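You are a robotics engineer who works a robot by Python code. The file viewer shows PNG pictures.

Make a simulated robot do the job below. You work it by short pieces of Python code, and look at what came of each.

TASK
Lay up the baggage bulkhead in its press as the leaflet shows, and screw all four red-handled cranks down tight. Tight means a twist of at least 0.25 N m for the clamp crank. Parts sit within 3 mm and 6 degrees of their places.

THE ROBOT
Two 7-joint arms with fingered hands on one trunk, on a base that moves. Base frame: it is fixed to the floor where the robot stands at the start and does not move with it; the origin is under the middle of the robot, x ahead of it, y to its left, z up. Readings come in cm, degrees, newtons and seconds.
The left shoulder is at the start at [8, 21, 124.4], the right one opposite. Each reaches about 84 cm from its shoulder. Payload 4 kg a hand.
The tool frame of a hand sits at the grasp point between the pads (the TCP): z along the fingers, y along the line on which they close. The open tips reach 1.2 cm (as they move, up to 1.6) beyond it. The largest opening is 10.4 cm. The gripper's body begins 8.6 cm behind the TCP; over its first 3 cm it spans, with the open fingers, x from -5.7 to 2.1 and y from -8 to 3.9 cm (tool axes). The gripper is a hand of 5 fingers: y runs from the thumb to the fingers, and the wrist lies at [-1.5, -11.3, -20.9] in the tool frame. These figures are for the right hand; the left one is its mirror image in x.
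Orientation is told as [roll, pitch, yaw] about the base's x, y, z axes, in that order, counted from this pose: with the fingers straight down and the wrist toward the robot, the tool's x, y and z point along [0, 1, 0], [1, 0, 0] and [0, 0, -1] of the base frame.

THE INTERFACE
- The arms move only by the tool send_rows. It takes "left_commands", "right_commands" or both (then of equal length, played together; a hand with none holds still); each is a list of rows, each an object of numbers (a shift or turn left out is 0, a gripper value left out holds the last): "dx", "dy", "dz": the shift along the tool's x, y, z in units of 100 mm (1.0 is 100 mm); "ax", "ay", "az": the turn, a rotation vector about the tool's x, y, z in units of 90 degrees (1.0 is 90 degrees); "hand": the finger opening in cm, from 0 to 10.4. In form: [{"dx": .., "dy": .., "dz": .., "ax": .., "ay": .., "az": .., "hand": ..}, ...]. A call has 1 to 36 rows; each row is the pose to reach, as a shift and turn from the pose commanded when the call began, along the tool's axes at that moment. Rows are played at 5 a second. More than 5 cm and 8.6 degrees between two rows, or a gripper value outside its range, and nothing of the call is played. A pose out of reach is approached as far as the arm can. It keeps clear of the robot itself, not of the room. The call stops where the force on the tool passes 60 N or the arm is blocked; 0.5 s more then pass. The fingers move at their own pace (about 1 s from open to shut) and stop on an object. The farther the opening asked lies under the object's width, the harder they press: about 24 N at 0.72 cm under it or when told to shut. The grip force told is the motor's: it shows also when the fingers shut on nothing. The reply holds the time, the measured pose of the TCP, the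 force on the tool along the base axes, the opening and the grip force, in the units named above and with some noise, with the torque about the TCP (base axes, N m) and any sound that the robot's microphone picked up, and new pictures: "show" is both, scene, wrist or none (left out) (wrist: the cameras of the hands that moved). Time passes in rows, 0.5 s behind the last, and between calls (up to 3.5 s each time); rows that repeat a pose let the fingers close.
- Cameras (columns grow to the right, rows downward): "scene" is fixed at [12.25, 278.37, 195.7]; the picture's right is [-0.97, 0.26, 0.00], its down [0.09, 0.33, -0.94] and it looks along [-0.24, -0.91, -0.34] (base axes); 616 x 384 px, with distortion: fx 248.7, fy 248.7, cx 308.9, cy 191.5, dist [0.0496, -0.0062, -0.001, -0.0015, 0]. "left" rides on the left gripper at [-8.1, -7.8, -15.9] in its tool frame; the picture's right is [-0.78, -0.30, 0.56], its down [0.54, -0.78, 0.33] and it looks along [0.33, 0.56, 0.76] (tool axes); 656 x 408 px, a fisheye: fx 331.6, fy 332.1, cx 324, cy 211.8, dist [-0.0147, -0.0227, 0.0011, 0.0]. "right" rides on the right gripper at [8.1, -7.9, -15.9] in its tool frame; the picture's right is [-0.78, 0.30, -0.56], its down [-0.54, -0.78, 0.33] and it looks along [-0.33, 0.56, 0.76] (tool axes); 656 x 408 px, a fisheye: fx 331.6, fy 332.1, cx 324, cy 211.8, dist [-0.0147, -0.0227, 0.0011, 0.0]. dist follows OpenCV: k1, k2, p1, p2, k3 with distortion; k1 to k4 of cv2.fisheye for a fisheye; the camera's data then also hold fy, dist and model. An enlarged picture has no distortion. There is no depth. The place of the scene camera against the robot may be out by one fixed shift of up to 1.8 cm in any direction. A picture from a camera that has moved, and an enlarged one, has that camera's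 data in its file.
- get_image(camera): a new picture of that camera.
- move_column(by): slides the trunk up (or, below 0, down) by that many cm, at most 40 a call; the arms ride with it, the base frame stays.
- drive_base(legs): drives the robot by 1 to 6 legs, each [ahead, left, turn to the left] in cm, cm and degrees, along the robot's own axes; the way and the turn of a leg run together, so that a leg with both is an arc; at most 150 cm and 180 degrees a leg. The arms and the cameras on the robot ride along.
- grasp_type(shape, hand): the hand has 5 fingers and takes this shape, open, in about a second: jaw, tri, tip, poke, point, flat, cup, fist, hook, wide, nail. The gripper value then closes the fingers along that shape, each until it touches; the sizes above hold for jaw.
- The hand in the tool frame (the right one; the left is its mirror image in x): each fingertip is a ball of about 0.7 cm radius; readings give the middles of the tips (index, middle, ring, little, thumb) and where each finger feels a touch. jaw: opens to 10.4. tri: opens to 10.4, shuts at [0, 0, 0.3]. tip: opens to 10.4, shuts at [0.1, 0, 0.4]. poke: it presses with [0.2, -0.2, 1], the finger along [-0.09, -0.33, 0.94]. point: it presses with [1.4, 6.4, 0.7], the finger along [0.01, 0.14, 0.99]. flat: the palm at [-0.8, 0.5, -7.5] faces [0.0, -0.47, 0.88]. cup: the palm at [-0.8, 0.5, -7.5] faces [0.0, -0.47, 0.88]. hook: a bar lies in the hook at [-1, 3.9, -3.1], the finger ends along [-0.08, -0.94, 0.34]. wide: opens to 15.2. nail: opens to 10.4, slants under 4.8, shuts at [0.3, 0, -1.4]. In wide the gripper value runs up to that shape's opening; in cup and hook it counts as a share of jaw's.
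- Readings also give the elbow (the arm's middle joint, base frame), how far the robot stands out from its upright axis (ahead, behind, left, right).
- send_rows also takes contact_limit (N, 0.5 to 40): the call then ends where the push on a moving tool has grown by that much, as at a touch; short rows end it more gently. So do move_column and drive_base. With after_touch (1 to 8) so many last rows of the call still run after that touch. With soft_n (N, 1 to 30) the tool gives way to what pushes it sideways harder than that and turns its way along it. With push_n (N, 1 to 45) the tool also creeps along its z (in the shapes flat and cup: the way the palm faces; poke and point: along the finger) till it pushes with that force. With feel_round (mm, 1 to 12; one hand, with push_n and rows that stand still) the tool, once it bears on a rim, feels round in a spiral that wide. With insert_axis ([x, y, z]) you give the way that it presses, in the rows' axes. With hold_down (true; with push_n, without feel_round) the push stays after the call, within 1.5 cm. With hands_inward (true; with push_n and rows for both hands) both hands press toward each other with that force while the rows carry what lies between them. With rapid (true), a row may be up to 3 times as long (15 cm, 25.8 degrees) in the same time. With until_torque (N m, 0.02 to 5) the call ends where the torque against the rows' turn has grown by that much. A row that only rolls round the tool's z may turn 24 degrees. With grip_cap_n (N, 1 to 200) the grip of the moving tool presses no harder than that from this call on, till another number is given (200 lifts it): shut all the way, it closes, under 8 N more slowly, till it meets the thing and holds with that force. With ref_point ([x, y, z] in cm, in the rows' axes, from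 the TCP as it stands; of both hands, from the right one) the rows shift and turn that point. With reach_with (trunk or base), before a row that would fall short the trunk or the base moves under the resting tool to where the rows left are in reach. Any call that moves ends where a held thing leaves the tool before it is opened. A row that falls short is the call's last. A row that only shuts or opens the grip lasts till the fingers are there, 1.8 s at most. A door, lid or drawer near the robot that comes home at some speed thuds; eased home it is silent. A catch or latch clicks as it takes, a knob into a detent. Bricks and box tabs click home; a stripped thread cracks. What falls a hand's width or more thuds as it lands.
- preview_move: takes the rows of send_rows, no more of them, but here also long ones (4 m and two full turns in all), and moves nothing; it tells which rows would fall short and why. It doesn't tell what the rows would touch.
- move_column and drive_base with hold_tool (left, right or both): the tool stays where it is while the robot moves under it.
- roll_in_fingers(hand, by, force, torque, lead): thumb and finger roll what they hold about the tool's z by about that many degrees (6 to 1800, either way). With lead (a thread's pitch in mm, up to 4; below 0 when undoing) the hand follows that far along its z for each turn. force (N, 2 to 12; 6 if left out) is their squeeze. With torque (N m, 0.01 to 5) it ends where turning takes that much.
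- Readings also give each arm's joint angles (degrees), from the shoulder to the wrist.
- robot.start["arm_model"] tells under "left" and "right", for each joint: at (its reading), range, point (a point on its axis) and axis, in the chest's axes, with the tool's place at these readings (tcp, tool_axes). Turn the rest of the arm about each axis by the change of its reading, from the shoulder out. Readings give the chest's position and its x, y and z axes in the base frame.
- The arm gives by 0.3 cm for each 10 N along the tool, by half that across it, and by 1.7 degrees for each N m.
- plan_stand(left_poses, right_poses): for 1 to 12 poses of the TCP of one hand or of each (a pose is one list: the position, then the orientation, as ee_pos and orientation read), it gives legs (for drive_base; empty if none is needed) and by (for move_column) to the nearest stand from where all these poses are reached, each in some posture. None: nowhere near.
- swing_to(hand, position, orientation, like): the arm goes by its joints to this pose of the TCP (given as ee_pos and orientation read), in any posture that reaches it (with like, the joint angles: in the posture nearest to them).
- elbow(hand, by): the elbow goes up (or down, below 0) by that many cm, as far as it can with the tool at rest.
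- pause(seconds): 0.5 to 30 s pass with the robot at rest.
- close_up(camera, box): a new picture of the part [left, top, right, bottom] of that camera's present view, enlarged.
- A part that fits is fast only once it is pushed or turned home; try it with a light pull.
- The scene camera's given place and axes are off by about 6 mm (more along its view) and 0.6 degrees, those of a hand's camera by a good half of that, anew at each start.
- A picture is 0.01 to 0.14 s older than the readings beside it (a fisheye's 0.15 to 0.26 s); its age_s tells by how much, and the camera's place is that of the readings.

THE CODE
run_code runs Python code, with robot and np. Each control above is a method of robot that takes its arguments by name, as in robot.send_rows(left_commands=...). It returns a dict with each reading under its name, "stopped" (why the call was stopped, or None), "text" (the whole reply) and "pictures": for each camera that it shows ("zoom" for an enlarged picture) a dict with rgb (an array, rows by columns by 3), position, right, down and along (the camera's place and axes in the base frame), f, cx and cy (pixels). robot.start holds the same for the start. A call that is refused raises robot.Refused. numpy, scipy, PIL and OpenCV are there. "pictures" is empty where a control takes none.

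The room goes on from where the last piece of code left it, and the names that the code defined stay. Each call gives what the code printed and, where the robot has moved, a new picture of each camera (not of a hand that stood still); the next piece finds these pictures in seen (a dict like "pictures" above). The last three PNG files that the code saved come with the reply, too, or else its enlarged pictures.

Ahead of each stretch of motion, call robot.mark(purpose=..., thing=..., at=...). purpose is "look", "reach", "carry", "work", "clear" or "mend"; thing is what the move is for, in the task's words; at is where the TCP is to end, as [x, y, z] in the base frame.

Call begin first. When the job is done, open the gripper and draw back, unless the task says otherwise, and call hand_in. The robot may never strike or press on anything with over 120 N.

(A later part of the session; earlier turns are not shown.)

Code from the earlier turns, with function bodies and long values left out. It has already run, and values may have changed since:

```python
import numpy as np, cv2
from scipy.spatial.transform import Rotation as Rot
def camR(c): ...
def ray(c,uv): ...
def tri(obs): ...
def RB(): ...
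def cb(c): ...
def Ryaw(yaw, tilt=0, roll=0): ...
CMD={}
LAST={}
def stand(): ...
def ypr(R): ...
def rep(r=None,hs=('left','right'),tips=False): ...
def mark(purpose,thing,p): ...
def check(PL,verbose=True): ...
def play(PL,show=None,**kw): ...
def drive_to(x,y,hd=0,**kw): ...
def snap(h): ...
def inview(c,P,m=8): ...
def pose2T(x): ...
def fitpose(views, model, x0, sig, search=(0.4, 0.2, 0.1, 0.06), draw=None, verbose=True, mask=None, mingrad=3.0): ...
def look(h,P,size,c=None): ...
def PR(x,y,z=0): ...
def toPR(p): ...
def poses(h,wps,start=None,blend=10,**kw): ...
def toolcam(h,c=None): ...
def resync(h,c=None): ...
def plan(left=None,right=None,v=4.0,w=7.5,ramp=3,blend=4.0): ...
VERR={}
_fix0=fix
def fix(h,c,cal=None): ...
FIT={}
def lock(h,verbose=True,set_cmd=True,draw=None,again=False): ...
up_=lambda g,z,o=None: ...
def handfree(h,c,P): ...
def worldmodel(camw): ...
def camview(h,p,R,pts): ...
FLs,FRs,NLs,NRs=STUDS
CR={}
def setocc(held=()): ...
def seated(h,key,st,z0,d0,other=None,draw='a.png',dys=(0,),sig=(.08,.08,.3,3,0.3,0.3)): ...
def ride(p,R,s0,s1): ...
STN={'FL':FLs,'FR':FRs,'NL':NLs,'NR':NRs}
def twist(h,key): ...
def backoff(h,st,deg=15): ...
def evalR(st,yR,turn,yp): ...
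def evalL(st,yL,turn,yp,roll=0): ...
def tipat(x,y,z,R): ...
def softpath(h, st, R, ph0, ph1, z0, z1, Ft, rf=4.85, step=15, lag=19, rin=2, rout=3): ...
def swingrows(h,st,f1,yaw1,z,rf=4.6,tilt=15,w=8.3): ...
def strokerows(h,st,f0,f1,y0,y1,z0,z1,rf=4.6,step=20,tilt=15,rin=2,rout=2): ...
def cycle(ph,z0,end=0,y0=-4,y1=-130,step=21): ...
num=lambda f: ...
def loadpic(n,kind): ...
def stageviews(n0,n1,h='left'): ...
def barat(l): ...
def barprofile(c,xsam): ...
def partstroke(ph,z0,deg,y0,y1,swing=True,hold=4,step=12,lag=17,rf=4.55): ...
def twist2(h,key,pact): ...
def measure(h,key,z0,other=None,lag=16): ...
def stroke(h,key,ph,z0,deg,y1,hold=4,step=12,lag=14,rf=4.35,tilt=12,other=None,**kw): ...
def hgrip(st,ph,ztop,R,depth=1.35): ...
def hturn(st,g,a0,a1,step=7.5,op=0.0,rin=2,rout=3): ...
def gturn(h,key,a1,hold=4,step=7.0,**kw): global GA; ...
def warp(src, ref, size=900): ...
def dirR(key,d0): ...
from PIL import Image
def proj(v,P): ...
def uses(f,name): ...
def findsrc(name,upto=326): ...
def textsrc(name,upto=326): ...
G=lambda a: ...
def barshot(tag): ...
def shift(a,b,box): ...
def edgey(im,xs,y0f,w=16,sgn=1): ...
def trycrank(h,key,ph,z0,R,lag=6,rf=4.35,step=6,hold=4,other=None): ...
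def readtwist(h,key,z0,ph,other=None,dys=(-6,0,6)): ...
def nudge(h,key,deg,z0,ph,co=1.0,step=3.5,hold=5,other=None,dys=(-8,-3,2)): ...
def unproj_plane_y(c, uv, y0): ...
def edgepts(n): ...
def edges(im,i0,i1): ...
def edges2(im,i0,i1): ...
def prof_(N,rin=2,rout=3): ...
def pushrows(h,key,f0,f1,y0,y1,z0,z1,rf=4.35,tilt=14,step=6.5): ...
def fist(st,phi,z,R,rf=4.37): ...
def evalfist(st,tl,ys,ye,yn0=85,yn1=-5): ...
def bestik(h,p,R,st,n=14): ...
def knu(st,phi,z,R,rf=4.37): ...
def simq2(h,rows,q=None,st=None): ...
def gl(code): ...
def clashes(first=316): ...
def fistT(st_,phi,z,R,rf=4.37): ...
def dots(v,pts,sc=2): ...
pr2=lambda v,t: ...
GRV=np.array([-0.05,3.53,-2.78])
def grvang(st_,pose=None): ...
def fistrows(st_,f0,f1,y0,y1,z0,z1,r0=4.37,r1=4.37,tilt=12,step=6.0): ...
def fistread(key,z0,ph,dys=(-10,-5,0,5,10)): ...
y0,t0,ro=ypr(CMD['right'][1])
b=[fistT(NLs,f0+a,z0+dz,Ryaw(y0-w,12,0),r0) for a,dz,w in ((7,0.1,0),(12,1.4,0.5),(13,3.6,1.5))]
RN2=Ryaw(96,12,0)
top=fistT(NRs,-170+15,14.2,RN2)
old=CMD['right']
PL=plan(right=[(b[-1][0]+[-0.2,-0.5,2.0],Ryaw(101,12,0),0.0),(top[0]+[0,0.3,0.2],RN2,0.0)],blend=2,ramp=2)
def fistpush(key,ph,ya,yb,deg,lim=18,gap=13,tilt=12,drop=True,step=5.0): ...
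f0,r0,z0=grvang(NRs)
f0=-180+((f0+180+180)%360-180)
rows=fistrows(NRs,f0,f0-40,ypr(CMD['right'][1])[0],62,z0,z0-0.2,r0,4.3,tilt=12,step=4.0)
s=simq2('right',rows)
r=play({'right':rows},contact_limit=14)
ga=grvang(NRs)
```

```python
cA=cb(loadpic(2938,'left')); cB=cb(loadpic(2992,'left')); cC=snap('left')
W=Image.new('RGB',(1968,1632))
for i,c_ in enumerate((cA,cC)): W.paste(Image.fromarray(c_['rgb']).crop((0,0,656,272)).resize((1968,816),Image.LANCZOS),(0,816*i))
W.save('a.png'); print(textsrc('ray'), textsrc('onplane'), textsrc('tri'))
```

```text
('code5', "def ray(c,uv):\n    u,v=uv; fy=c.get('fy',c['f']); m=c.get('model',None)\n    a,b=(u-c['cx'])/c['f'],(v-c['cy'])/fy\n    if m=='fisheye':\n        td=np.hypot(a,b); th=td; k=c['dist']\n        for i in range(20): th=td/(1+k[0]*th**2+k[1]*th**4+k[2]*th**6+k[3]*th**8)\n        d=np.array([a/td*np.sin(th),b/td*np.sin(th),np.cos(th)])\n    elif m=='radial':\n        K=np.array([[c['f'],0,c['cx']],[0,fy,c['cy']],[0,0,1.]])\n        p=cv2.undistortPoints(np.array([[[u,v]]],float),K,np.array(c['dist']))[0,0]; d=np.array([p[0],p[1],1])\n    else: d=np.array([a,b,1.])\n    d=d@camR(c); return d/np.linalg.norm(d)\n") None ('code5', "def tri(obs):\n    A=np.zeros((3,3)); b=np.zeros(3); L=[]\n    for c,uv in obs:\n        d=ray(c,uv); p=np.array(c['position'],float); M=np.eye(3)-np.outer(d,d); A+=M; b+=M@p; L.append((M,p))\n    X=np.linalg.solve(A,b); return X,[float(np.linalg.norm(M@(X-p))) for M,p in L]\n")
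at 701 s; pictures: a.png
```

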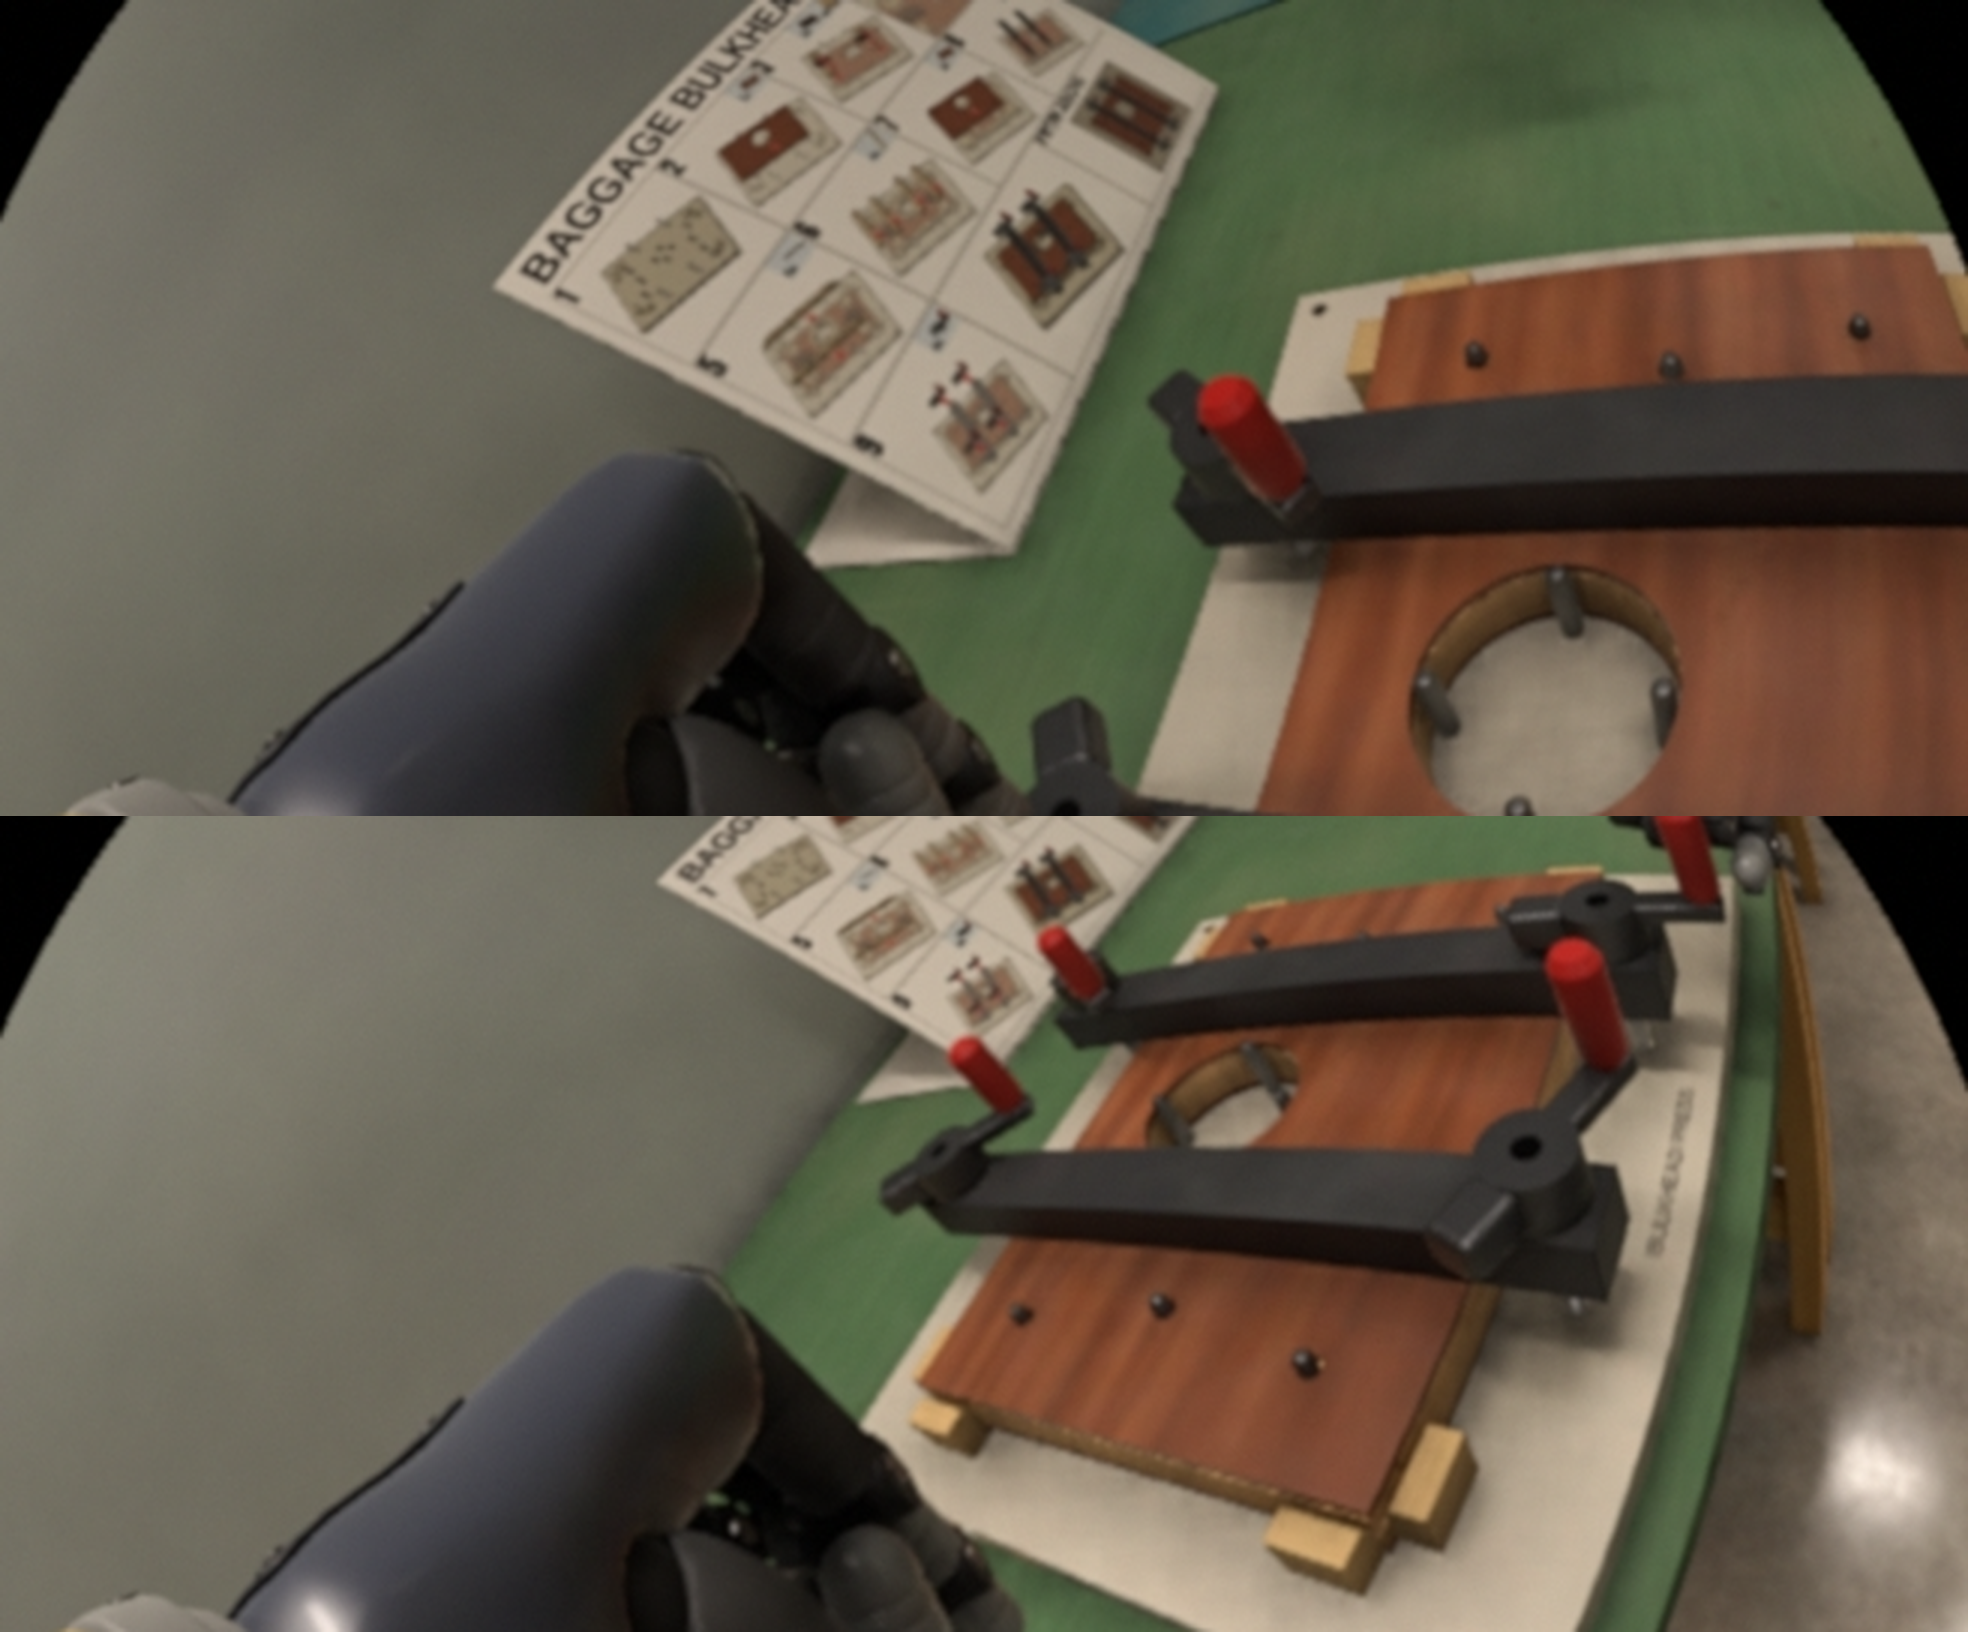

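```python
def ontable(c_,uv):
    d=ray(c_,uv); return c_['position']+d*(81.95-c_['position'][2])/d[2]
print('bottom left',ontable(cA,(1015/3,553/3)).round(1),'bottom right',ontable(cA,(1218/3,85/3)).round(1),'top left',tri([(cA,(494/3,288/3)),(cC,(657/3,66/3))]))
VERR.pop('right',None); resync('right'); f0,r0,z0=grvang(NRs); y0=ypr(CMD['right'][1])[0]
b=[fistT(NRs,f0+a,z0+dz,Ryaw(y0+w,12,0),r0+0.15) for a,dz,w in ((8,0.1,2),(14,1.5,6),(15,3.8,12),(15,5.4,19),(15,5.8,24))]
sb=simq2('right',b); print(sb[-1].round())
s_now=stand()
for st in ((-35,12.5,0,128.2),(-33,12.5,0,128.2),(-35,8,10,128.2),(-34,5,15,128.2)):
    s0=ride(b[-1][0],b[-1][1],s_now,st); sL=ride(*CMD['left'],s_now,st); q=np.radians(sb[-1,5:]); o=[]
    top=fistT(FLs,-128,14.2,Ryaw(130,12,0))
    p1=poses('right',[top],start=s0,blend=2); p2=fistrows(FLs,-128,-200,130,122,8.7,8.7); p3=poses('right',[up_(p2[-1],5.6,0),fistT(FRs,153,14.2,Ryaw(58,12,0))],start=p2[-1],blend=2); p4=fistrows(FRs,153,80,58,20,8.7,8.7)
    for ps in (p1,p2,p3,p4):
        s=simq2('right',ps,q,st); q=np.radians(s[-1,5:]); o.append((round(s[:,3].min()),round(s[:,4].max(),1),round(s[:,2].min())))
    print(st,o,'right at',s0[0].round(0),'left at',sL[0].round(0),[c_[:2] for c_ in camview('left',sL[0],sL[1],[PR(*FLs,7),PR(*FRs,7),PR(11,-4,11)])], 'wrist',(top[0]+top[1]@[-1.5,-11.3,-20.9]).round(0))
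```

```text
bottom left [31.7 -9.2 82. ] bottom right [ 32.3 -52.8  82. ] top left (array([ 43.18505391,  -7.40099437, 108.7557054 ]), [0.16214589014928357, 0.1621458901493082])
right cam-cmd [0. 0. 0.] [0. 0. 0.] cam-meas [-0.08 -0.05  0.06]
[-44. -29. 108.  16.   0.  63.  49. -68.  76.  95. -99. -89.]
(-35, 12.5, 0, 128.2) [(11, np.float64(0.0), 108), (15, np.float64(0.0), 110), (21, np.float64(0.0), 102), (0, np.float64(0.0), 99)] right at [  7. -11.  95.] left at [14. 25. 97.] [([479.0, 112.0], True), ([510.0, 31.0], True), ([520.0, 11.0], True)] wrist [ 24. -10. 113.]
(-33, 12.5, 0, 128.2) [(12, np.float64(0.0), 108), (16, np.float64(0.0), 109), (20, np.float64(0.0), 102), (0, np.float64(0.0), 99)] right at [  9. -11.  95.] left at [16. 25. 97.] [([499.0, 113.0], True), ([526.0, 30.0], True), ([538.0, 10.0], True)] wrist [ 24. -10. 113.]
(-35, 8, 10, 128.2) [(14, np.float64(0.0), 108), (18, np.float64(0.0), 108), (6, np.float64(0.0), 100), (0, np.float64(0.0), 102)] right at [11. -8. 95.] left at [11. 29. 97.] [([500.0, 83.0], True), ([540.0, 14.0], True), ([547.0, -4.0], False)] wrist [ 24. -10. 113.]
(-34, 5, 15, 128.2) [(16, np.float64(0.0), 108), (19, np.float64(0.0), 107), (0, np.float64(0.0), 100), (0, np.float64(0.0), 105)] right at [13. -7. 95.] left at [10. 30. 97.] [([514.0, 76.0], True), ([558.0, 11.0], True), ([565.0, -6.0], False)] wrist [ 24. -10. 113.]
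at 701 s; pictures: none, as the robot has not moved
```

```python
b=[fistT(NRs,f0+a,z0+dz,Ryaw(y0+w,12,0),r0+0.15) for a,dz,w in ((8,0.1,2),(14,1.5,6),(15,3.8,13),(15,5.6,20),(15,6.3,25))]
assert check({'right':b})
mark('clear','crank',b[-1][0]); r=play({'right':b}); rep(r,('right',))
mark('reach','crank',b[-1][0]+[25,0,0]); r=drive_to(-35,12.5,0)
for h in ('left','right'):
    VERR.pop(h,None); resync(h); setocc([]); lock(h,again=True)
print(CMD['right'][0].round(2),ypr(CMD['right'][1]),CMD['left'][0].round(2))
xa=seated('left','FL',FLs,7.04,-141,draw='a.png',dys=(-4,0,4)); xb=seated('left','FR',FRs,7.04,140,draw='b.png',dys=(-4,0,4))
```

```text
> right joints allow a turn about the tool's z of: [160.0, -100.0]
t 703.0 stand [-60.19  12.49   0.   128.18]
right p [-17.99 -10.97  95.76] ypr [99.7 11.7 -0.2] | meas-cmd [-0.01  0.38  0.02] [-0.3 -0.2 -0. ]
    F [ 0.8  0.1 -0.1] T [ 0.    0.   -0.01] open 0.01 grip 0.0 fist elbow [-43. -29. 108.] q [  61.   49.  -67.   78.   94. -100.  -88.]
t 705.5 stand [-35.39  12.47  -0.1  128.19]
left p [14.23 24.72 96.9 ] ypr [-38.   13.9   0. ] | meas-cmd [0. 0. 0.] [0. 0. 0.]
    F [-0.7 -0.9 -0.3] T [0.01 0.03 0.  ] open 0.01 grip 0.0 poke elbow [-14.  60. 123.] q [  61.   78. -113.  107.   45.  -24.   33.]
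right p [  7.   -11.15  95.54] ypr [99.6 11.7  0. ] | meas-cmd [0. 0. 0.] [0. 0. 0.]
    F [-0.2 -0.5 -0.5] T [ 0.   -0.01  0.01] open 0.01 grip 0.0 fist elbow [-19. -29. 108.] q [  61.   49.  -67.   78.   94. -100.  -88.]
left cam-cmd [ 0.03 -0.03 -0.21] [-0.05 -0.09 -0.05] cam-meas [ 0.03 -0.03 -0.21]
lock left [(72, 75), (7, 39), (14, 14), (1, 12), (7, 12), (13, 20)] err [-0.07 -0.13 -0.21  0.09 -0.06 -0.28]
   actual-cmd [-0.25 -0.01  0.15] [-0.09 -0.03  0.24]
right cam-cmd [-0.08 -0.07  0.08] [ 0.07 -0.15 -0.05] cam-meas [-0.08 -0.07  0.08]
lock right [(18, 47), (17, 33), (30, 38), (35, 51), (9, 12), (4, 12)] err [ 0.    0.39 -0.08 -0.37 -0.23 -0.15]
   actual-cmd [-0.35 -0.05  0.06] [ 0.24 -0.29 -0.14]
[  6.56 -11.27  95.68] [99.52 11.93 -0.49] [14.01 24.67 96.84]
crank [  14.2     6.45   90.85 -142.87   -0.11   -0.45] [(121, 152)]
hub bottom - stud [0.03 0.08 5.09] axis tilt xy [ 0.4 -0.3] dir -142.9
crank [ 14.39  -7.47  90.63 141.04   0.01   0.36] [(88, 152)]
hub bottom - stud [ 0.27 -0.27  4.88] axis tilt xy [0.2 0.3] dir 141.0
at 706 s; pictures: scene, right, left, a.png, b.png
```

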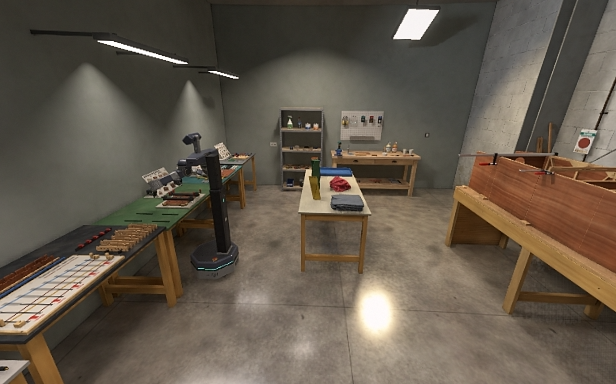

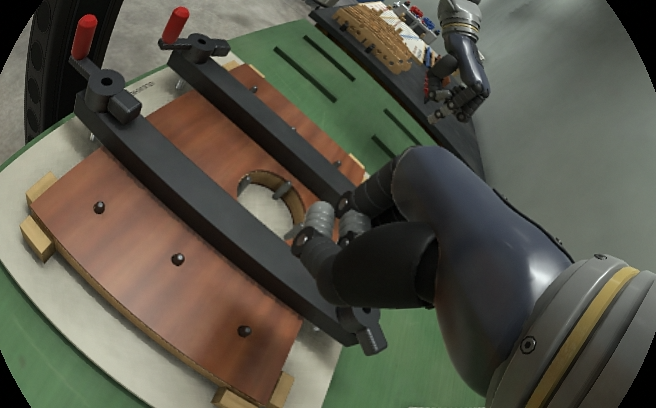

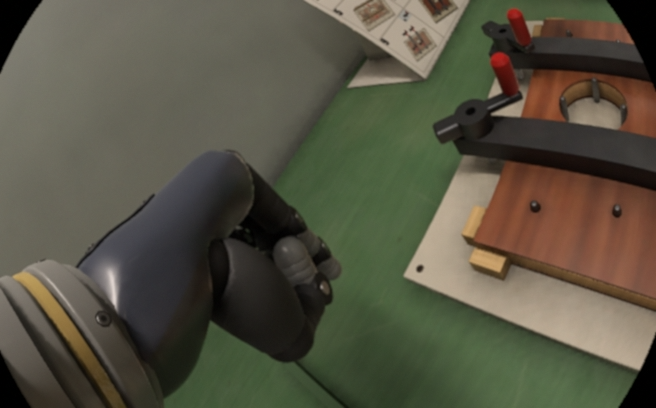

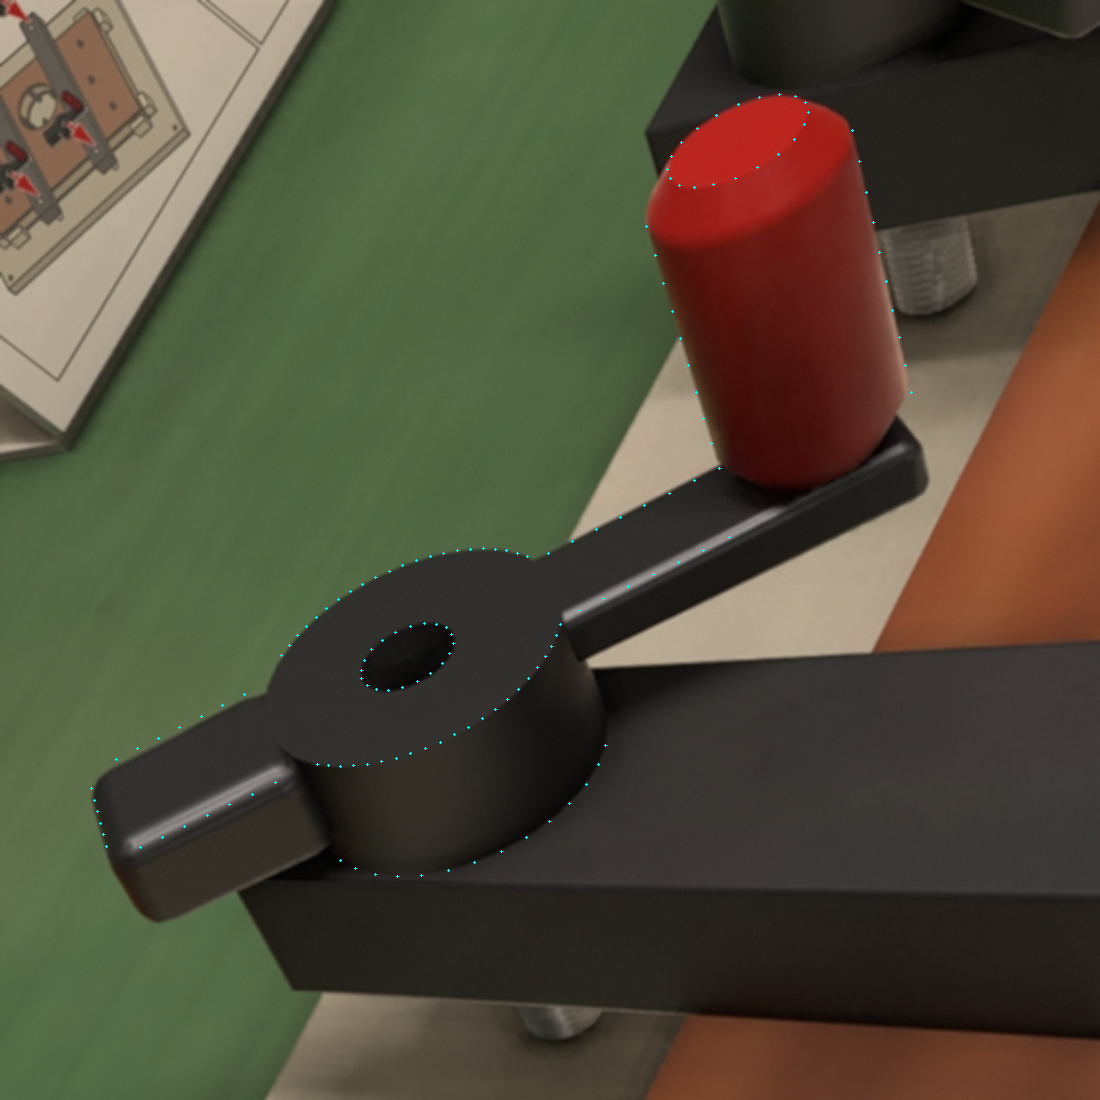

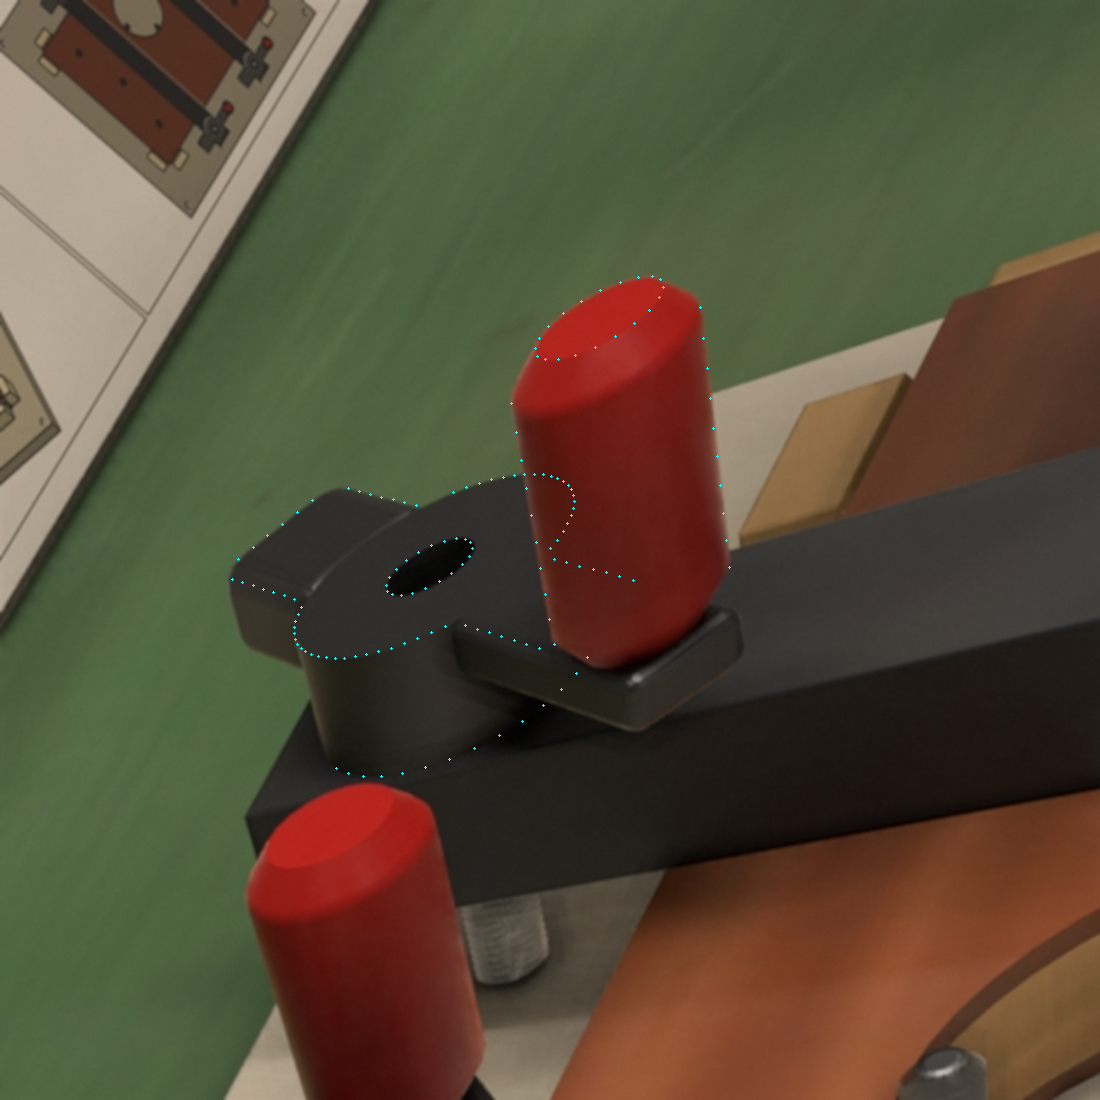

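```python
RF2=Ryaw(131,12,0); top=fistT(FLs,-142+14,14.6,RF2)
PL=plan(right=[top]); s=simq2('right',PL['right']); print(len(s),s[:,3].min().round(),s[-1].round()); assert check(PL) and s[:,3].min()>6
mark('reach','crank',top[0]); r=play(PL); rep(r,('right',),True)
def relock(h,draw=None):
    VERR.pop(h,None); setocc([]); c=snap(h); c0=fix(h,c); cw=c0['position'].copy()
    P,T_=worldmodel(cw); cands=[PR(*a) for a in ((11.8,15,2),(11.8,-15,2),(-11.8,15,2),(-11.8,-15,2),(0,11.4,3),(0,-11.4,3),(3.6,0,2.7),(17,20,0),(-17,20,0),(-17,-20,0),(17,-20,0))]
    vs=[look(h,a,7,c) for a in cands if inview(c0,a,12) and handfree(h,c0,a)]
    x=fitpose(vs,lambda cam:(P-cw,T_),[*cw,0,0,0],[.4,.4,.3,.15,.15,.15],search=(0.6,0.3,0.15,0.07),verbose=False,draw=draw)
    q,Q=pose2T(x); M=camR(c0); M2=M@Q; p2=cw+Q.T@(cw-q); e=np.r_[np.degrees(Rot.from_matrix(M@M2.T).as_rotvec()),M@(p2-cw)]
    VERR[h]=(np.array(c['position']),e); c2=_fix0(h,c,e); c2.pop('raw'); pp,RR=toolcam(h,c2); print('relock',h,FIT['inl'],'tool shift',(pp-CMD[h][0]).round(2),np.degrees(Rot.from_matrix(RR@CMD[h][1].T).as_rotvec()).round(2)); CMD[h]=(pp,RR)
VERR.pop('right',None); VERR.pop('left',None); resync('right'); resync('left'); relock('right','a.png'); relock('left','b.png'); print(grvang(FLs))
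```

```text
9 10.0 [  -4.  -20.  114.   10.    0.   22.   63.  -66.   43.  100. -105. -110.]
  > right joints allow a turn about the tool's z of: [270.0, -60.0]
t 707.6 stand [-35.39  12.47  -0.1  128.13]
right p [13.62  0.8  94.9 ] ypr [130.8  11.8   0.5] | meas-cmd [ 0.31  0.07 -0.  ] [-0.5  0.2 -0.1]
    F [-0.  -0.3 -0.2] T [-0.02 -0.01  0.01] open 0.01 grip 0.1 fist elbow [ -3. -20. 114.] q [  21.   64.  -65.   42.  100. -105. -109.]
    tips [[0.55, -0.51, -5.73], [-1.03, -0.66, -5.85], [-2.54, -1.01, -6.18], [-3.72, -1.04, -6.68], [1.97, 1.83, -1.9]]
right cam-cmd [0.38 0.   0.04] [-0.31  0.38  0.02] cam-meas [ 0.07 -0.07  0.04]
left cam-cmd [0.18 0.11 0.06] [ 0.02 -0.04 -0.23] cam-meas [ 0.11  0.1  -0.03]
relock right [(63, 109), (64, 82), (70, 103), (55, 65), (32, 62), (32, 42), (53, 79)] tool shift [-0.18  0.   -0.02] [-0.11 -0.24 -0.07]
relock left [(81, 105), (35, 56), (16, 29), (28, 54), (22, 67), (72, 83), (18, 29)] tool shift [-0.11 -0.08  0.02] [0.08 0.17 0.07]
(np.float64(-126.0262104518546), np.float64(4.221355478793028), np.float64(14.609169573387192))
at 708 s; pictures: scene, right, a.png, b.png
```

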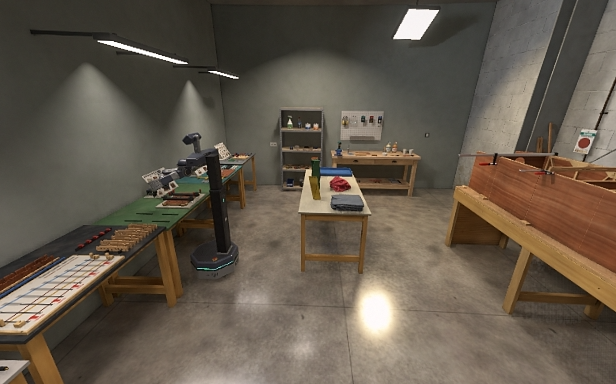

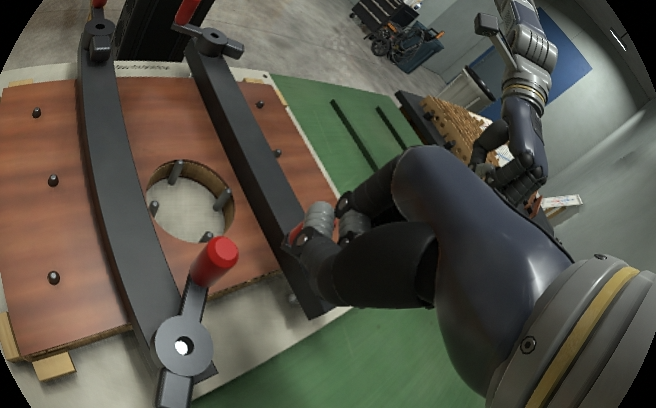

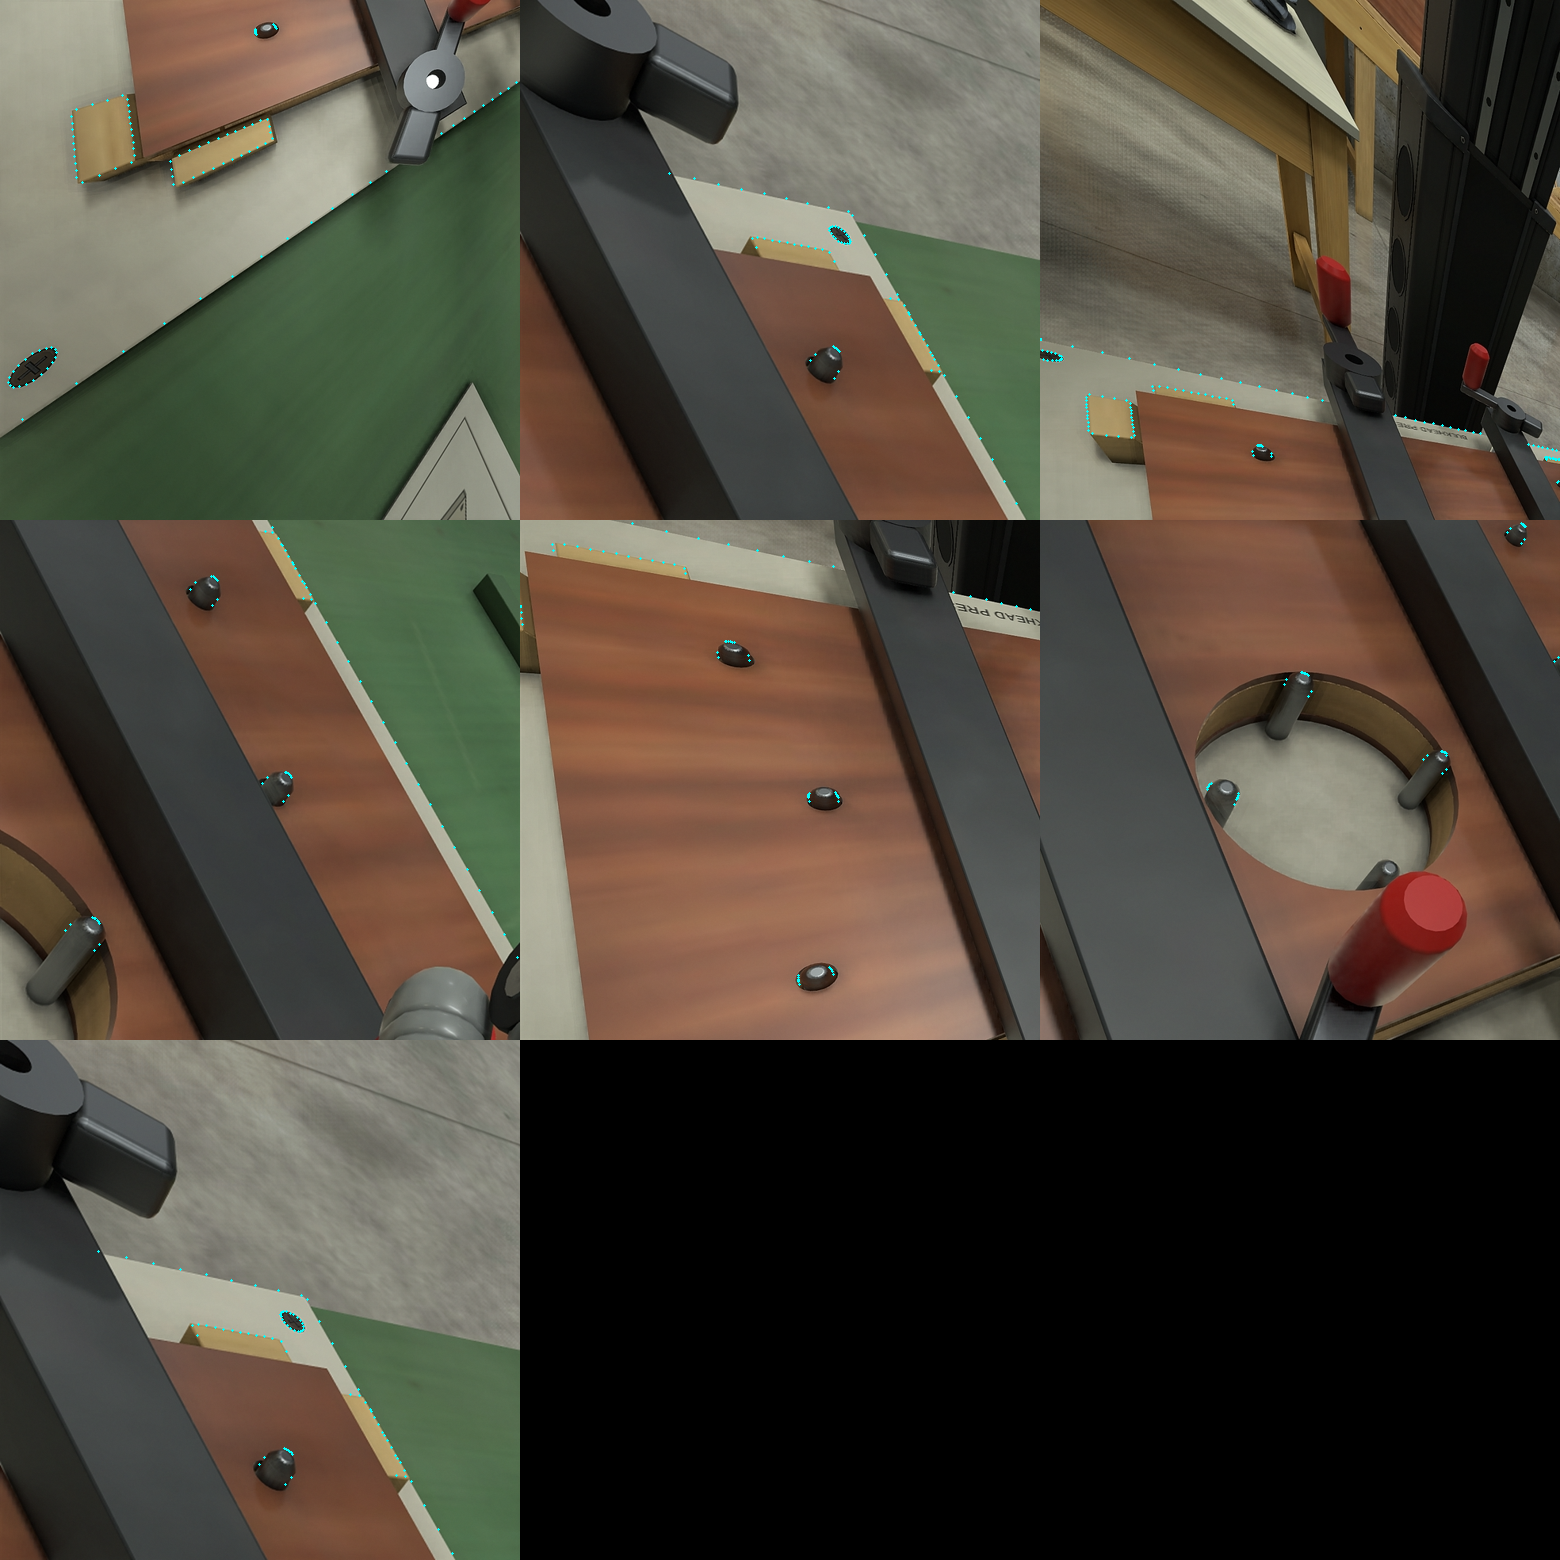

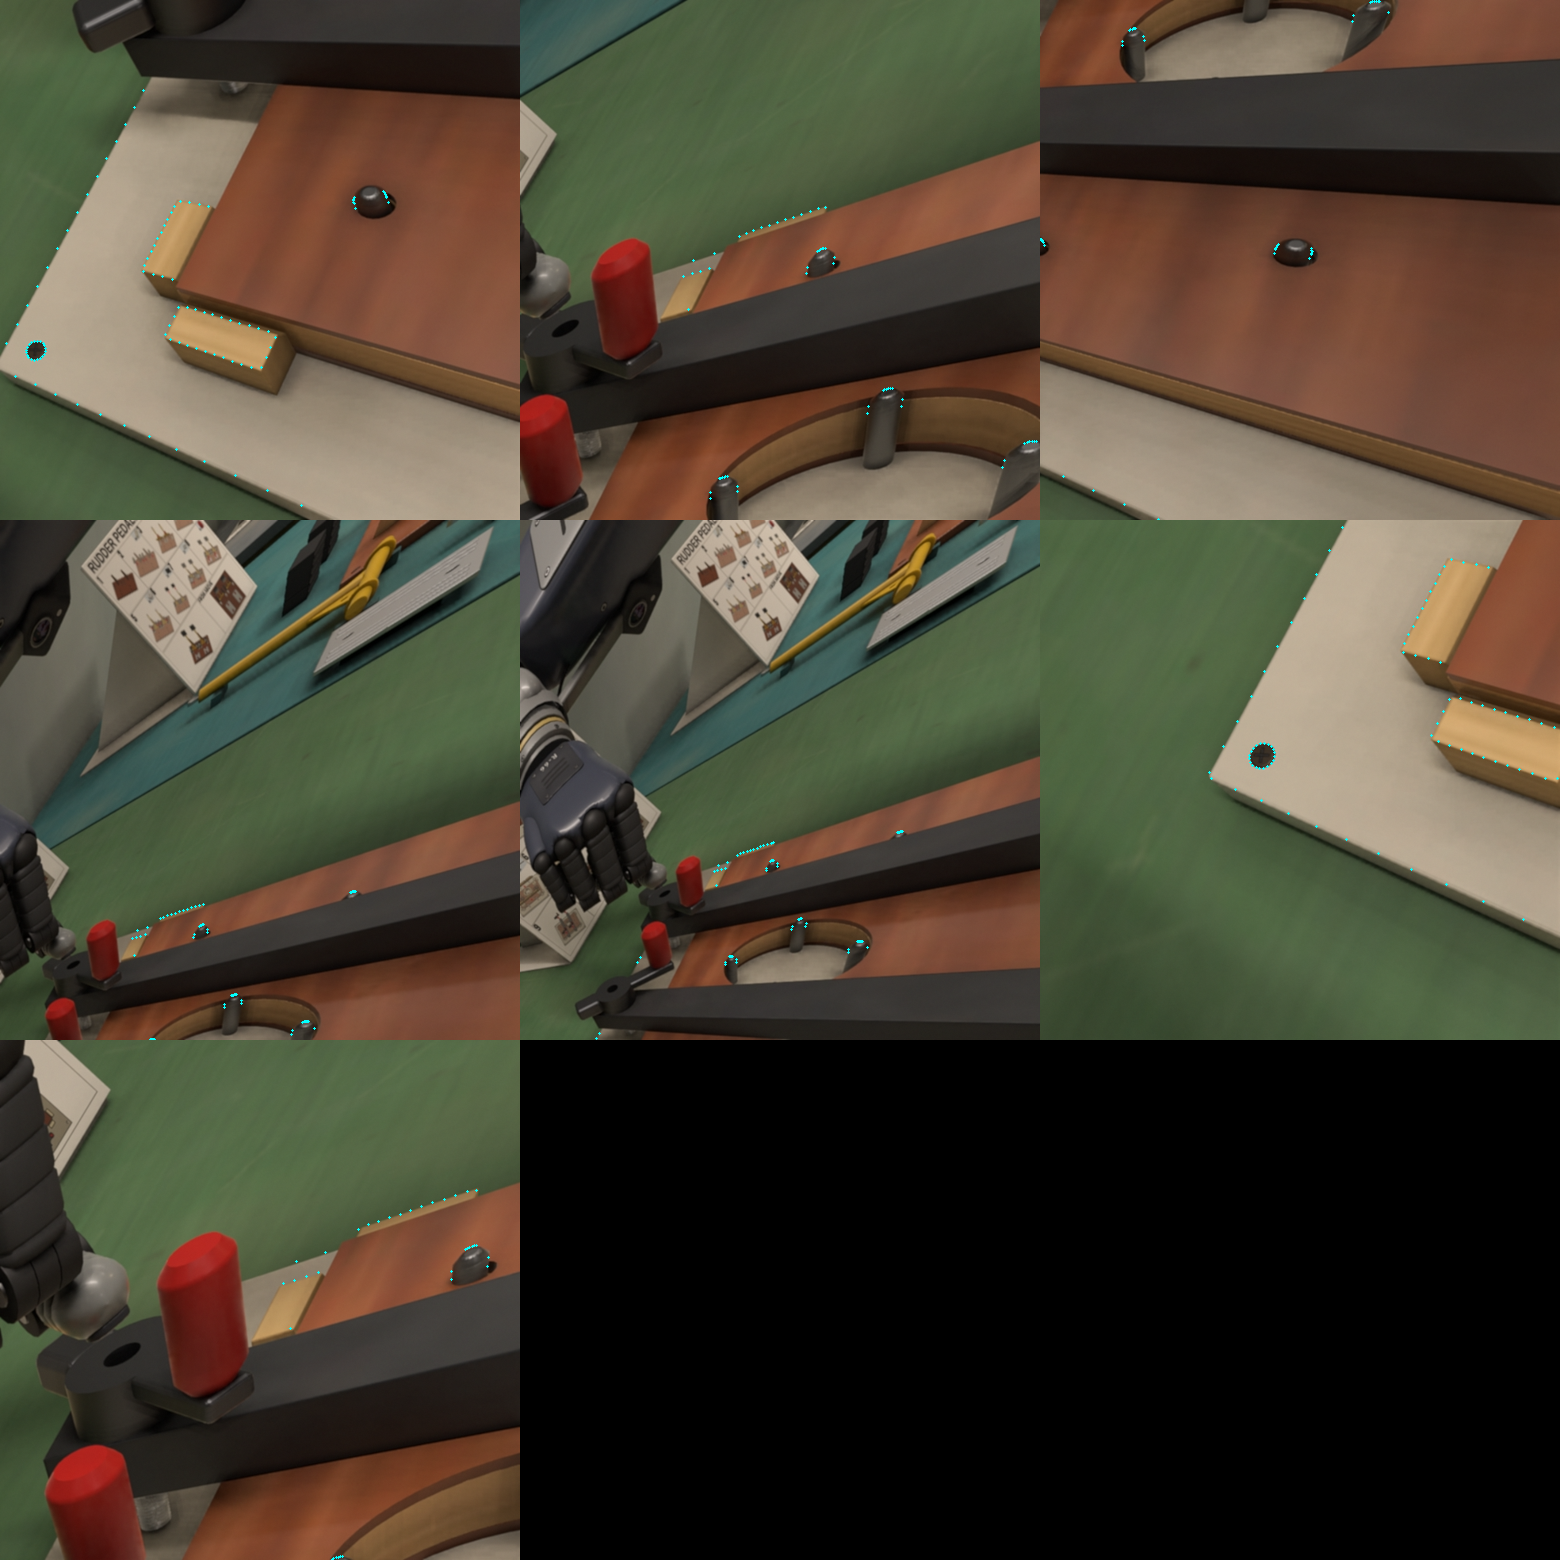

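```python
FIST=[((1.97,1.83,-1.9),0.82),((1.9,-0.2,-2.2),0.95),((1.7,-1.6,-3.3),1.1),((1.4,-3.0,-4.6),1.5),((1.0,-3.4,-6.5),1.8),((0.6,-3.5,-8.5),1.8),((0.9,-0.4,-3.6),0.85),((-1,-0.6,-3.3),0.85),((-2.8,-0.7,-3.9),0.85),((-4.4,-0.8,-4.6),0.8),((0.9,2.06,-3.3),.88),((-1,2.15,-2.93),.88),((-2.9,1.7,-3.5),.85),((-4.6,1.2,-4.3),.8)]
def clear_to(rows,key,ph):
    st_=STN[key]; e=np.array([np.cos(np.radians(ph)),np.sin(np.radians(ph))]); c=np.array(st_[:2]); out=[]
    cyl=[(c+4.37*e,0.89,11.07),(c,1.69,7.07),(c+3*e,0.85,7.07),(c+4.6*e,1.1,7.07),(c-2.9*e,1.3,7.07)]
    for row in rows:
        m=9
        for t,rr in FIST:
            P=toPR(row[0]+row[1]@np.array(t))
            for cc,r_,top_ in cyl: m=min(m,np.hypot(max(0,np.hypot(*(P[:2]-cc))-r_),max(0,P[2]-top_))-rr)
        out.append(m)
    return np.round(out,1)
for ya,yb in ((131,122),(131,112),(131,100)):
    rows=fistrows(FLs,-129,-142-85,ya,yb,8.7,8.7,step=5); s=simq2('right',rows); print(ya,yb,clear_to(rows,'FR',141)[::2],s[:,3].min().round())
rows=[fistT(FLs,-142-a,8.7,Ryaw(131-0.1*a,12,0)) for a in (0,)]; print(clear_to(rows,'FR',141))
rows=fistrows(FRs,154,60,60,30,8.7,8.7,step=5)
for ph in (-142,-160,-180): print(ph,clear_to(rows,'FL',ph)[::2])
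```

```text
131 122 [1.6 1.4 1.3 1.5 1.8 2.2 2.7 3.4 4.  4.6 5.1] 14.0
131 112 [1.6 1.3 1.1 1.1 1.3 1.6 2.1 2.7 3.2 3.8 4.3] 14.0
131 100 [1.6 1.1 0.8 0.6 0.7 1.  1.5 2.1 2.7 3.2 3.6] 14.0
[1.5]
-142 [7.4 6.6 5.8 5.1 4.6 4.2 4.  4.1 4.3 4.8 5. ]
-160 [8.5 7.7 6.9 6.3 5.8 5.5 5.4 5.5 5.8 6.2 6.3]
-180 [9.  9.  8.5 7.9 7.4 7.1 6.6 6.3 6.2 6.2 6.3]
at 708 s; pictures: none, as the robot has not moved
```

```python
r=fistpush('FL',-142,131,113,85,lim=20)
VERR.pop('right',None); resync('right'); ga=grvang(FLs); print(ga)
VERR.pop('left',None); resync('left'); relock('left'); xn=seated('left','FL',FLs,7.04,ga[0],dys=(-10,-5,0,5)); print(np.round(RB().T@np.array(LAST['right_force']),1))
```

```text
25 10.0 0.0 109.0
  > right joints allow a turn about the tool's z of: [280.0, -50.0]
t 709.5 stand [-35.38  12.48  -0.1  128.13]
right p [13.52  0.9  89.49] ypr [130.9  12.    0. ] | meas-cmd [0.27 0.11 0.07] [ 0.   0.  -0.1]
    F [-0.1  0.6  0. ] T [ 0.02  0.03 -0.03] open 0.01 grip 0.1 fist elbow [ -4. -19. 112.] q [  18.   60.  -65.   35.   97. -102. -117.]
STOPPED: stopped in row 8 (right hand): the force on the tool changed by as much as was asked; the commanded pose now lies on the row's line, as far along as the tool got
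  > right_touch: [[0.64, 2.77, -3.32], [-0.43, 2.82, -3.0], -, -, -]
  > right joints allow a turn about the tool's z of: [260.0, -70.0]
  > stopped in row 8 (right hand): the force on the tool changed by as much as was asked; the commanded pose now lies on the row's line, as far along as the tool got
t 711.7 stand [-35.38  12.48  -0.1  128.29]
right p [12.49  1.52 89.08] ypr [125.   13.2   0. ] | meas-cmd [0. 0. 0.] [0. 0. 0.]
    F [ 7.3 -6.5 -0.2] T [ 0.22  0.27 -0.06] open 9.61 grip 0.1 fist elbow [ -6. -20. 111.] q [  23.   57.  -66.   44.   98.  -98. -110.]
    tips [[0.55, -0.43, -5.81], [-0.9, -0.84, -5.83], [-2.54, -1.01, -6.18], [-3.72, -1.04, -6.68], [1.97, 1.83, -1.9]]
right cam-cmd [-0.23  0.05 -0.1 ] [ 0.09 -0.08  0.06] cam-meas [-0.23  0.05 -0.1 ]
(np.float64(-144.25272862933068), np.float64(4.268970592943203), np.float64(8.74439012982262))
left cam-cmd [ 0.15 -0.04 -0.14] [ 0.01 -0.05  0.  ] cam-meas [ 0.04 -0.09 -0.05]
relock left [(81, 105), (39, 57), (15, 34), (34, 54), (24, 65), (69, 83), (21, 29)] tool shift [-0.15  0.06  0.16] [-0.01  0.06  0.04]
crank [  14.13    6.46   90.91 -143.33   -0.2    -0.69] [(114, 152)]
hub bottom - stud [-0.04  0.09  5.15] axis tilt xy [ 0.6 -0.4] dir -143.3
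[ 7.3 -6.5 -0.2]
at 712 s; pictures: scene, right, a.png
```

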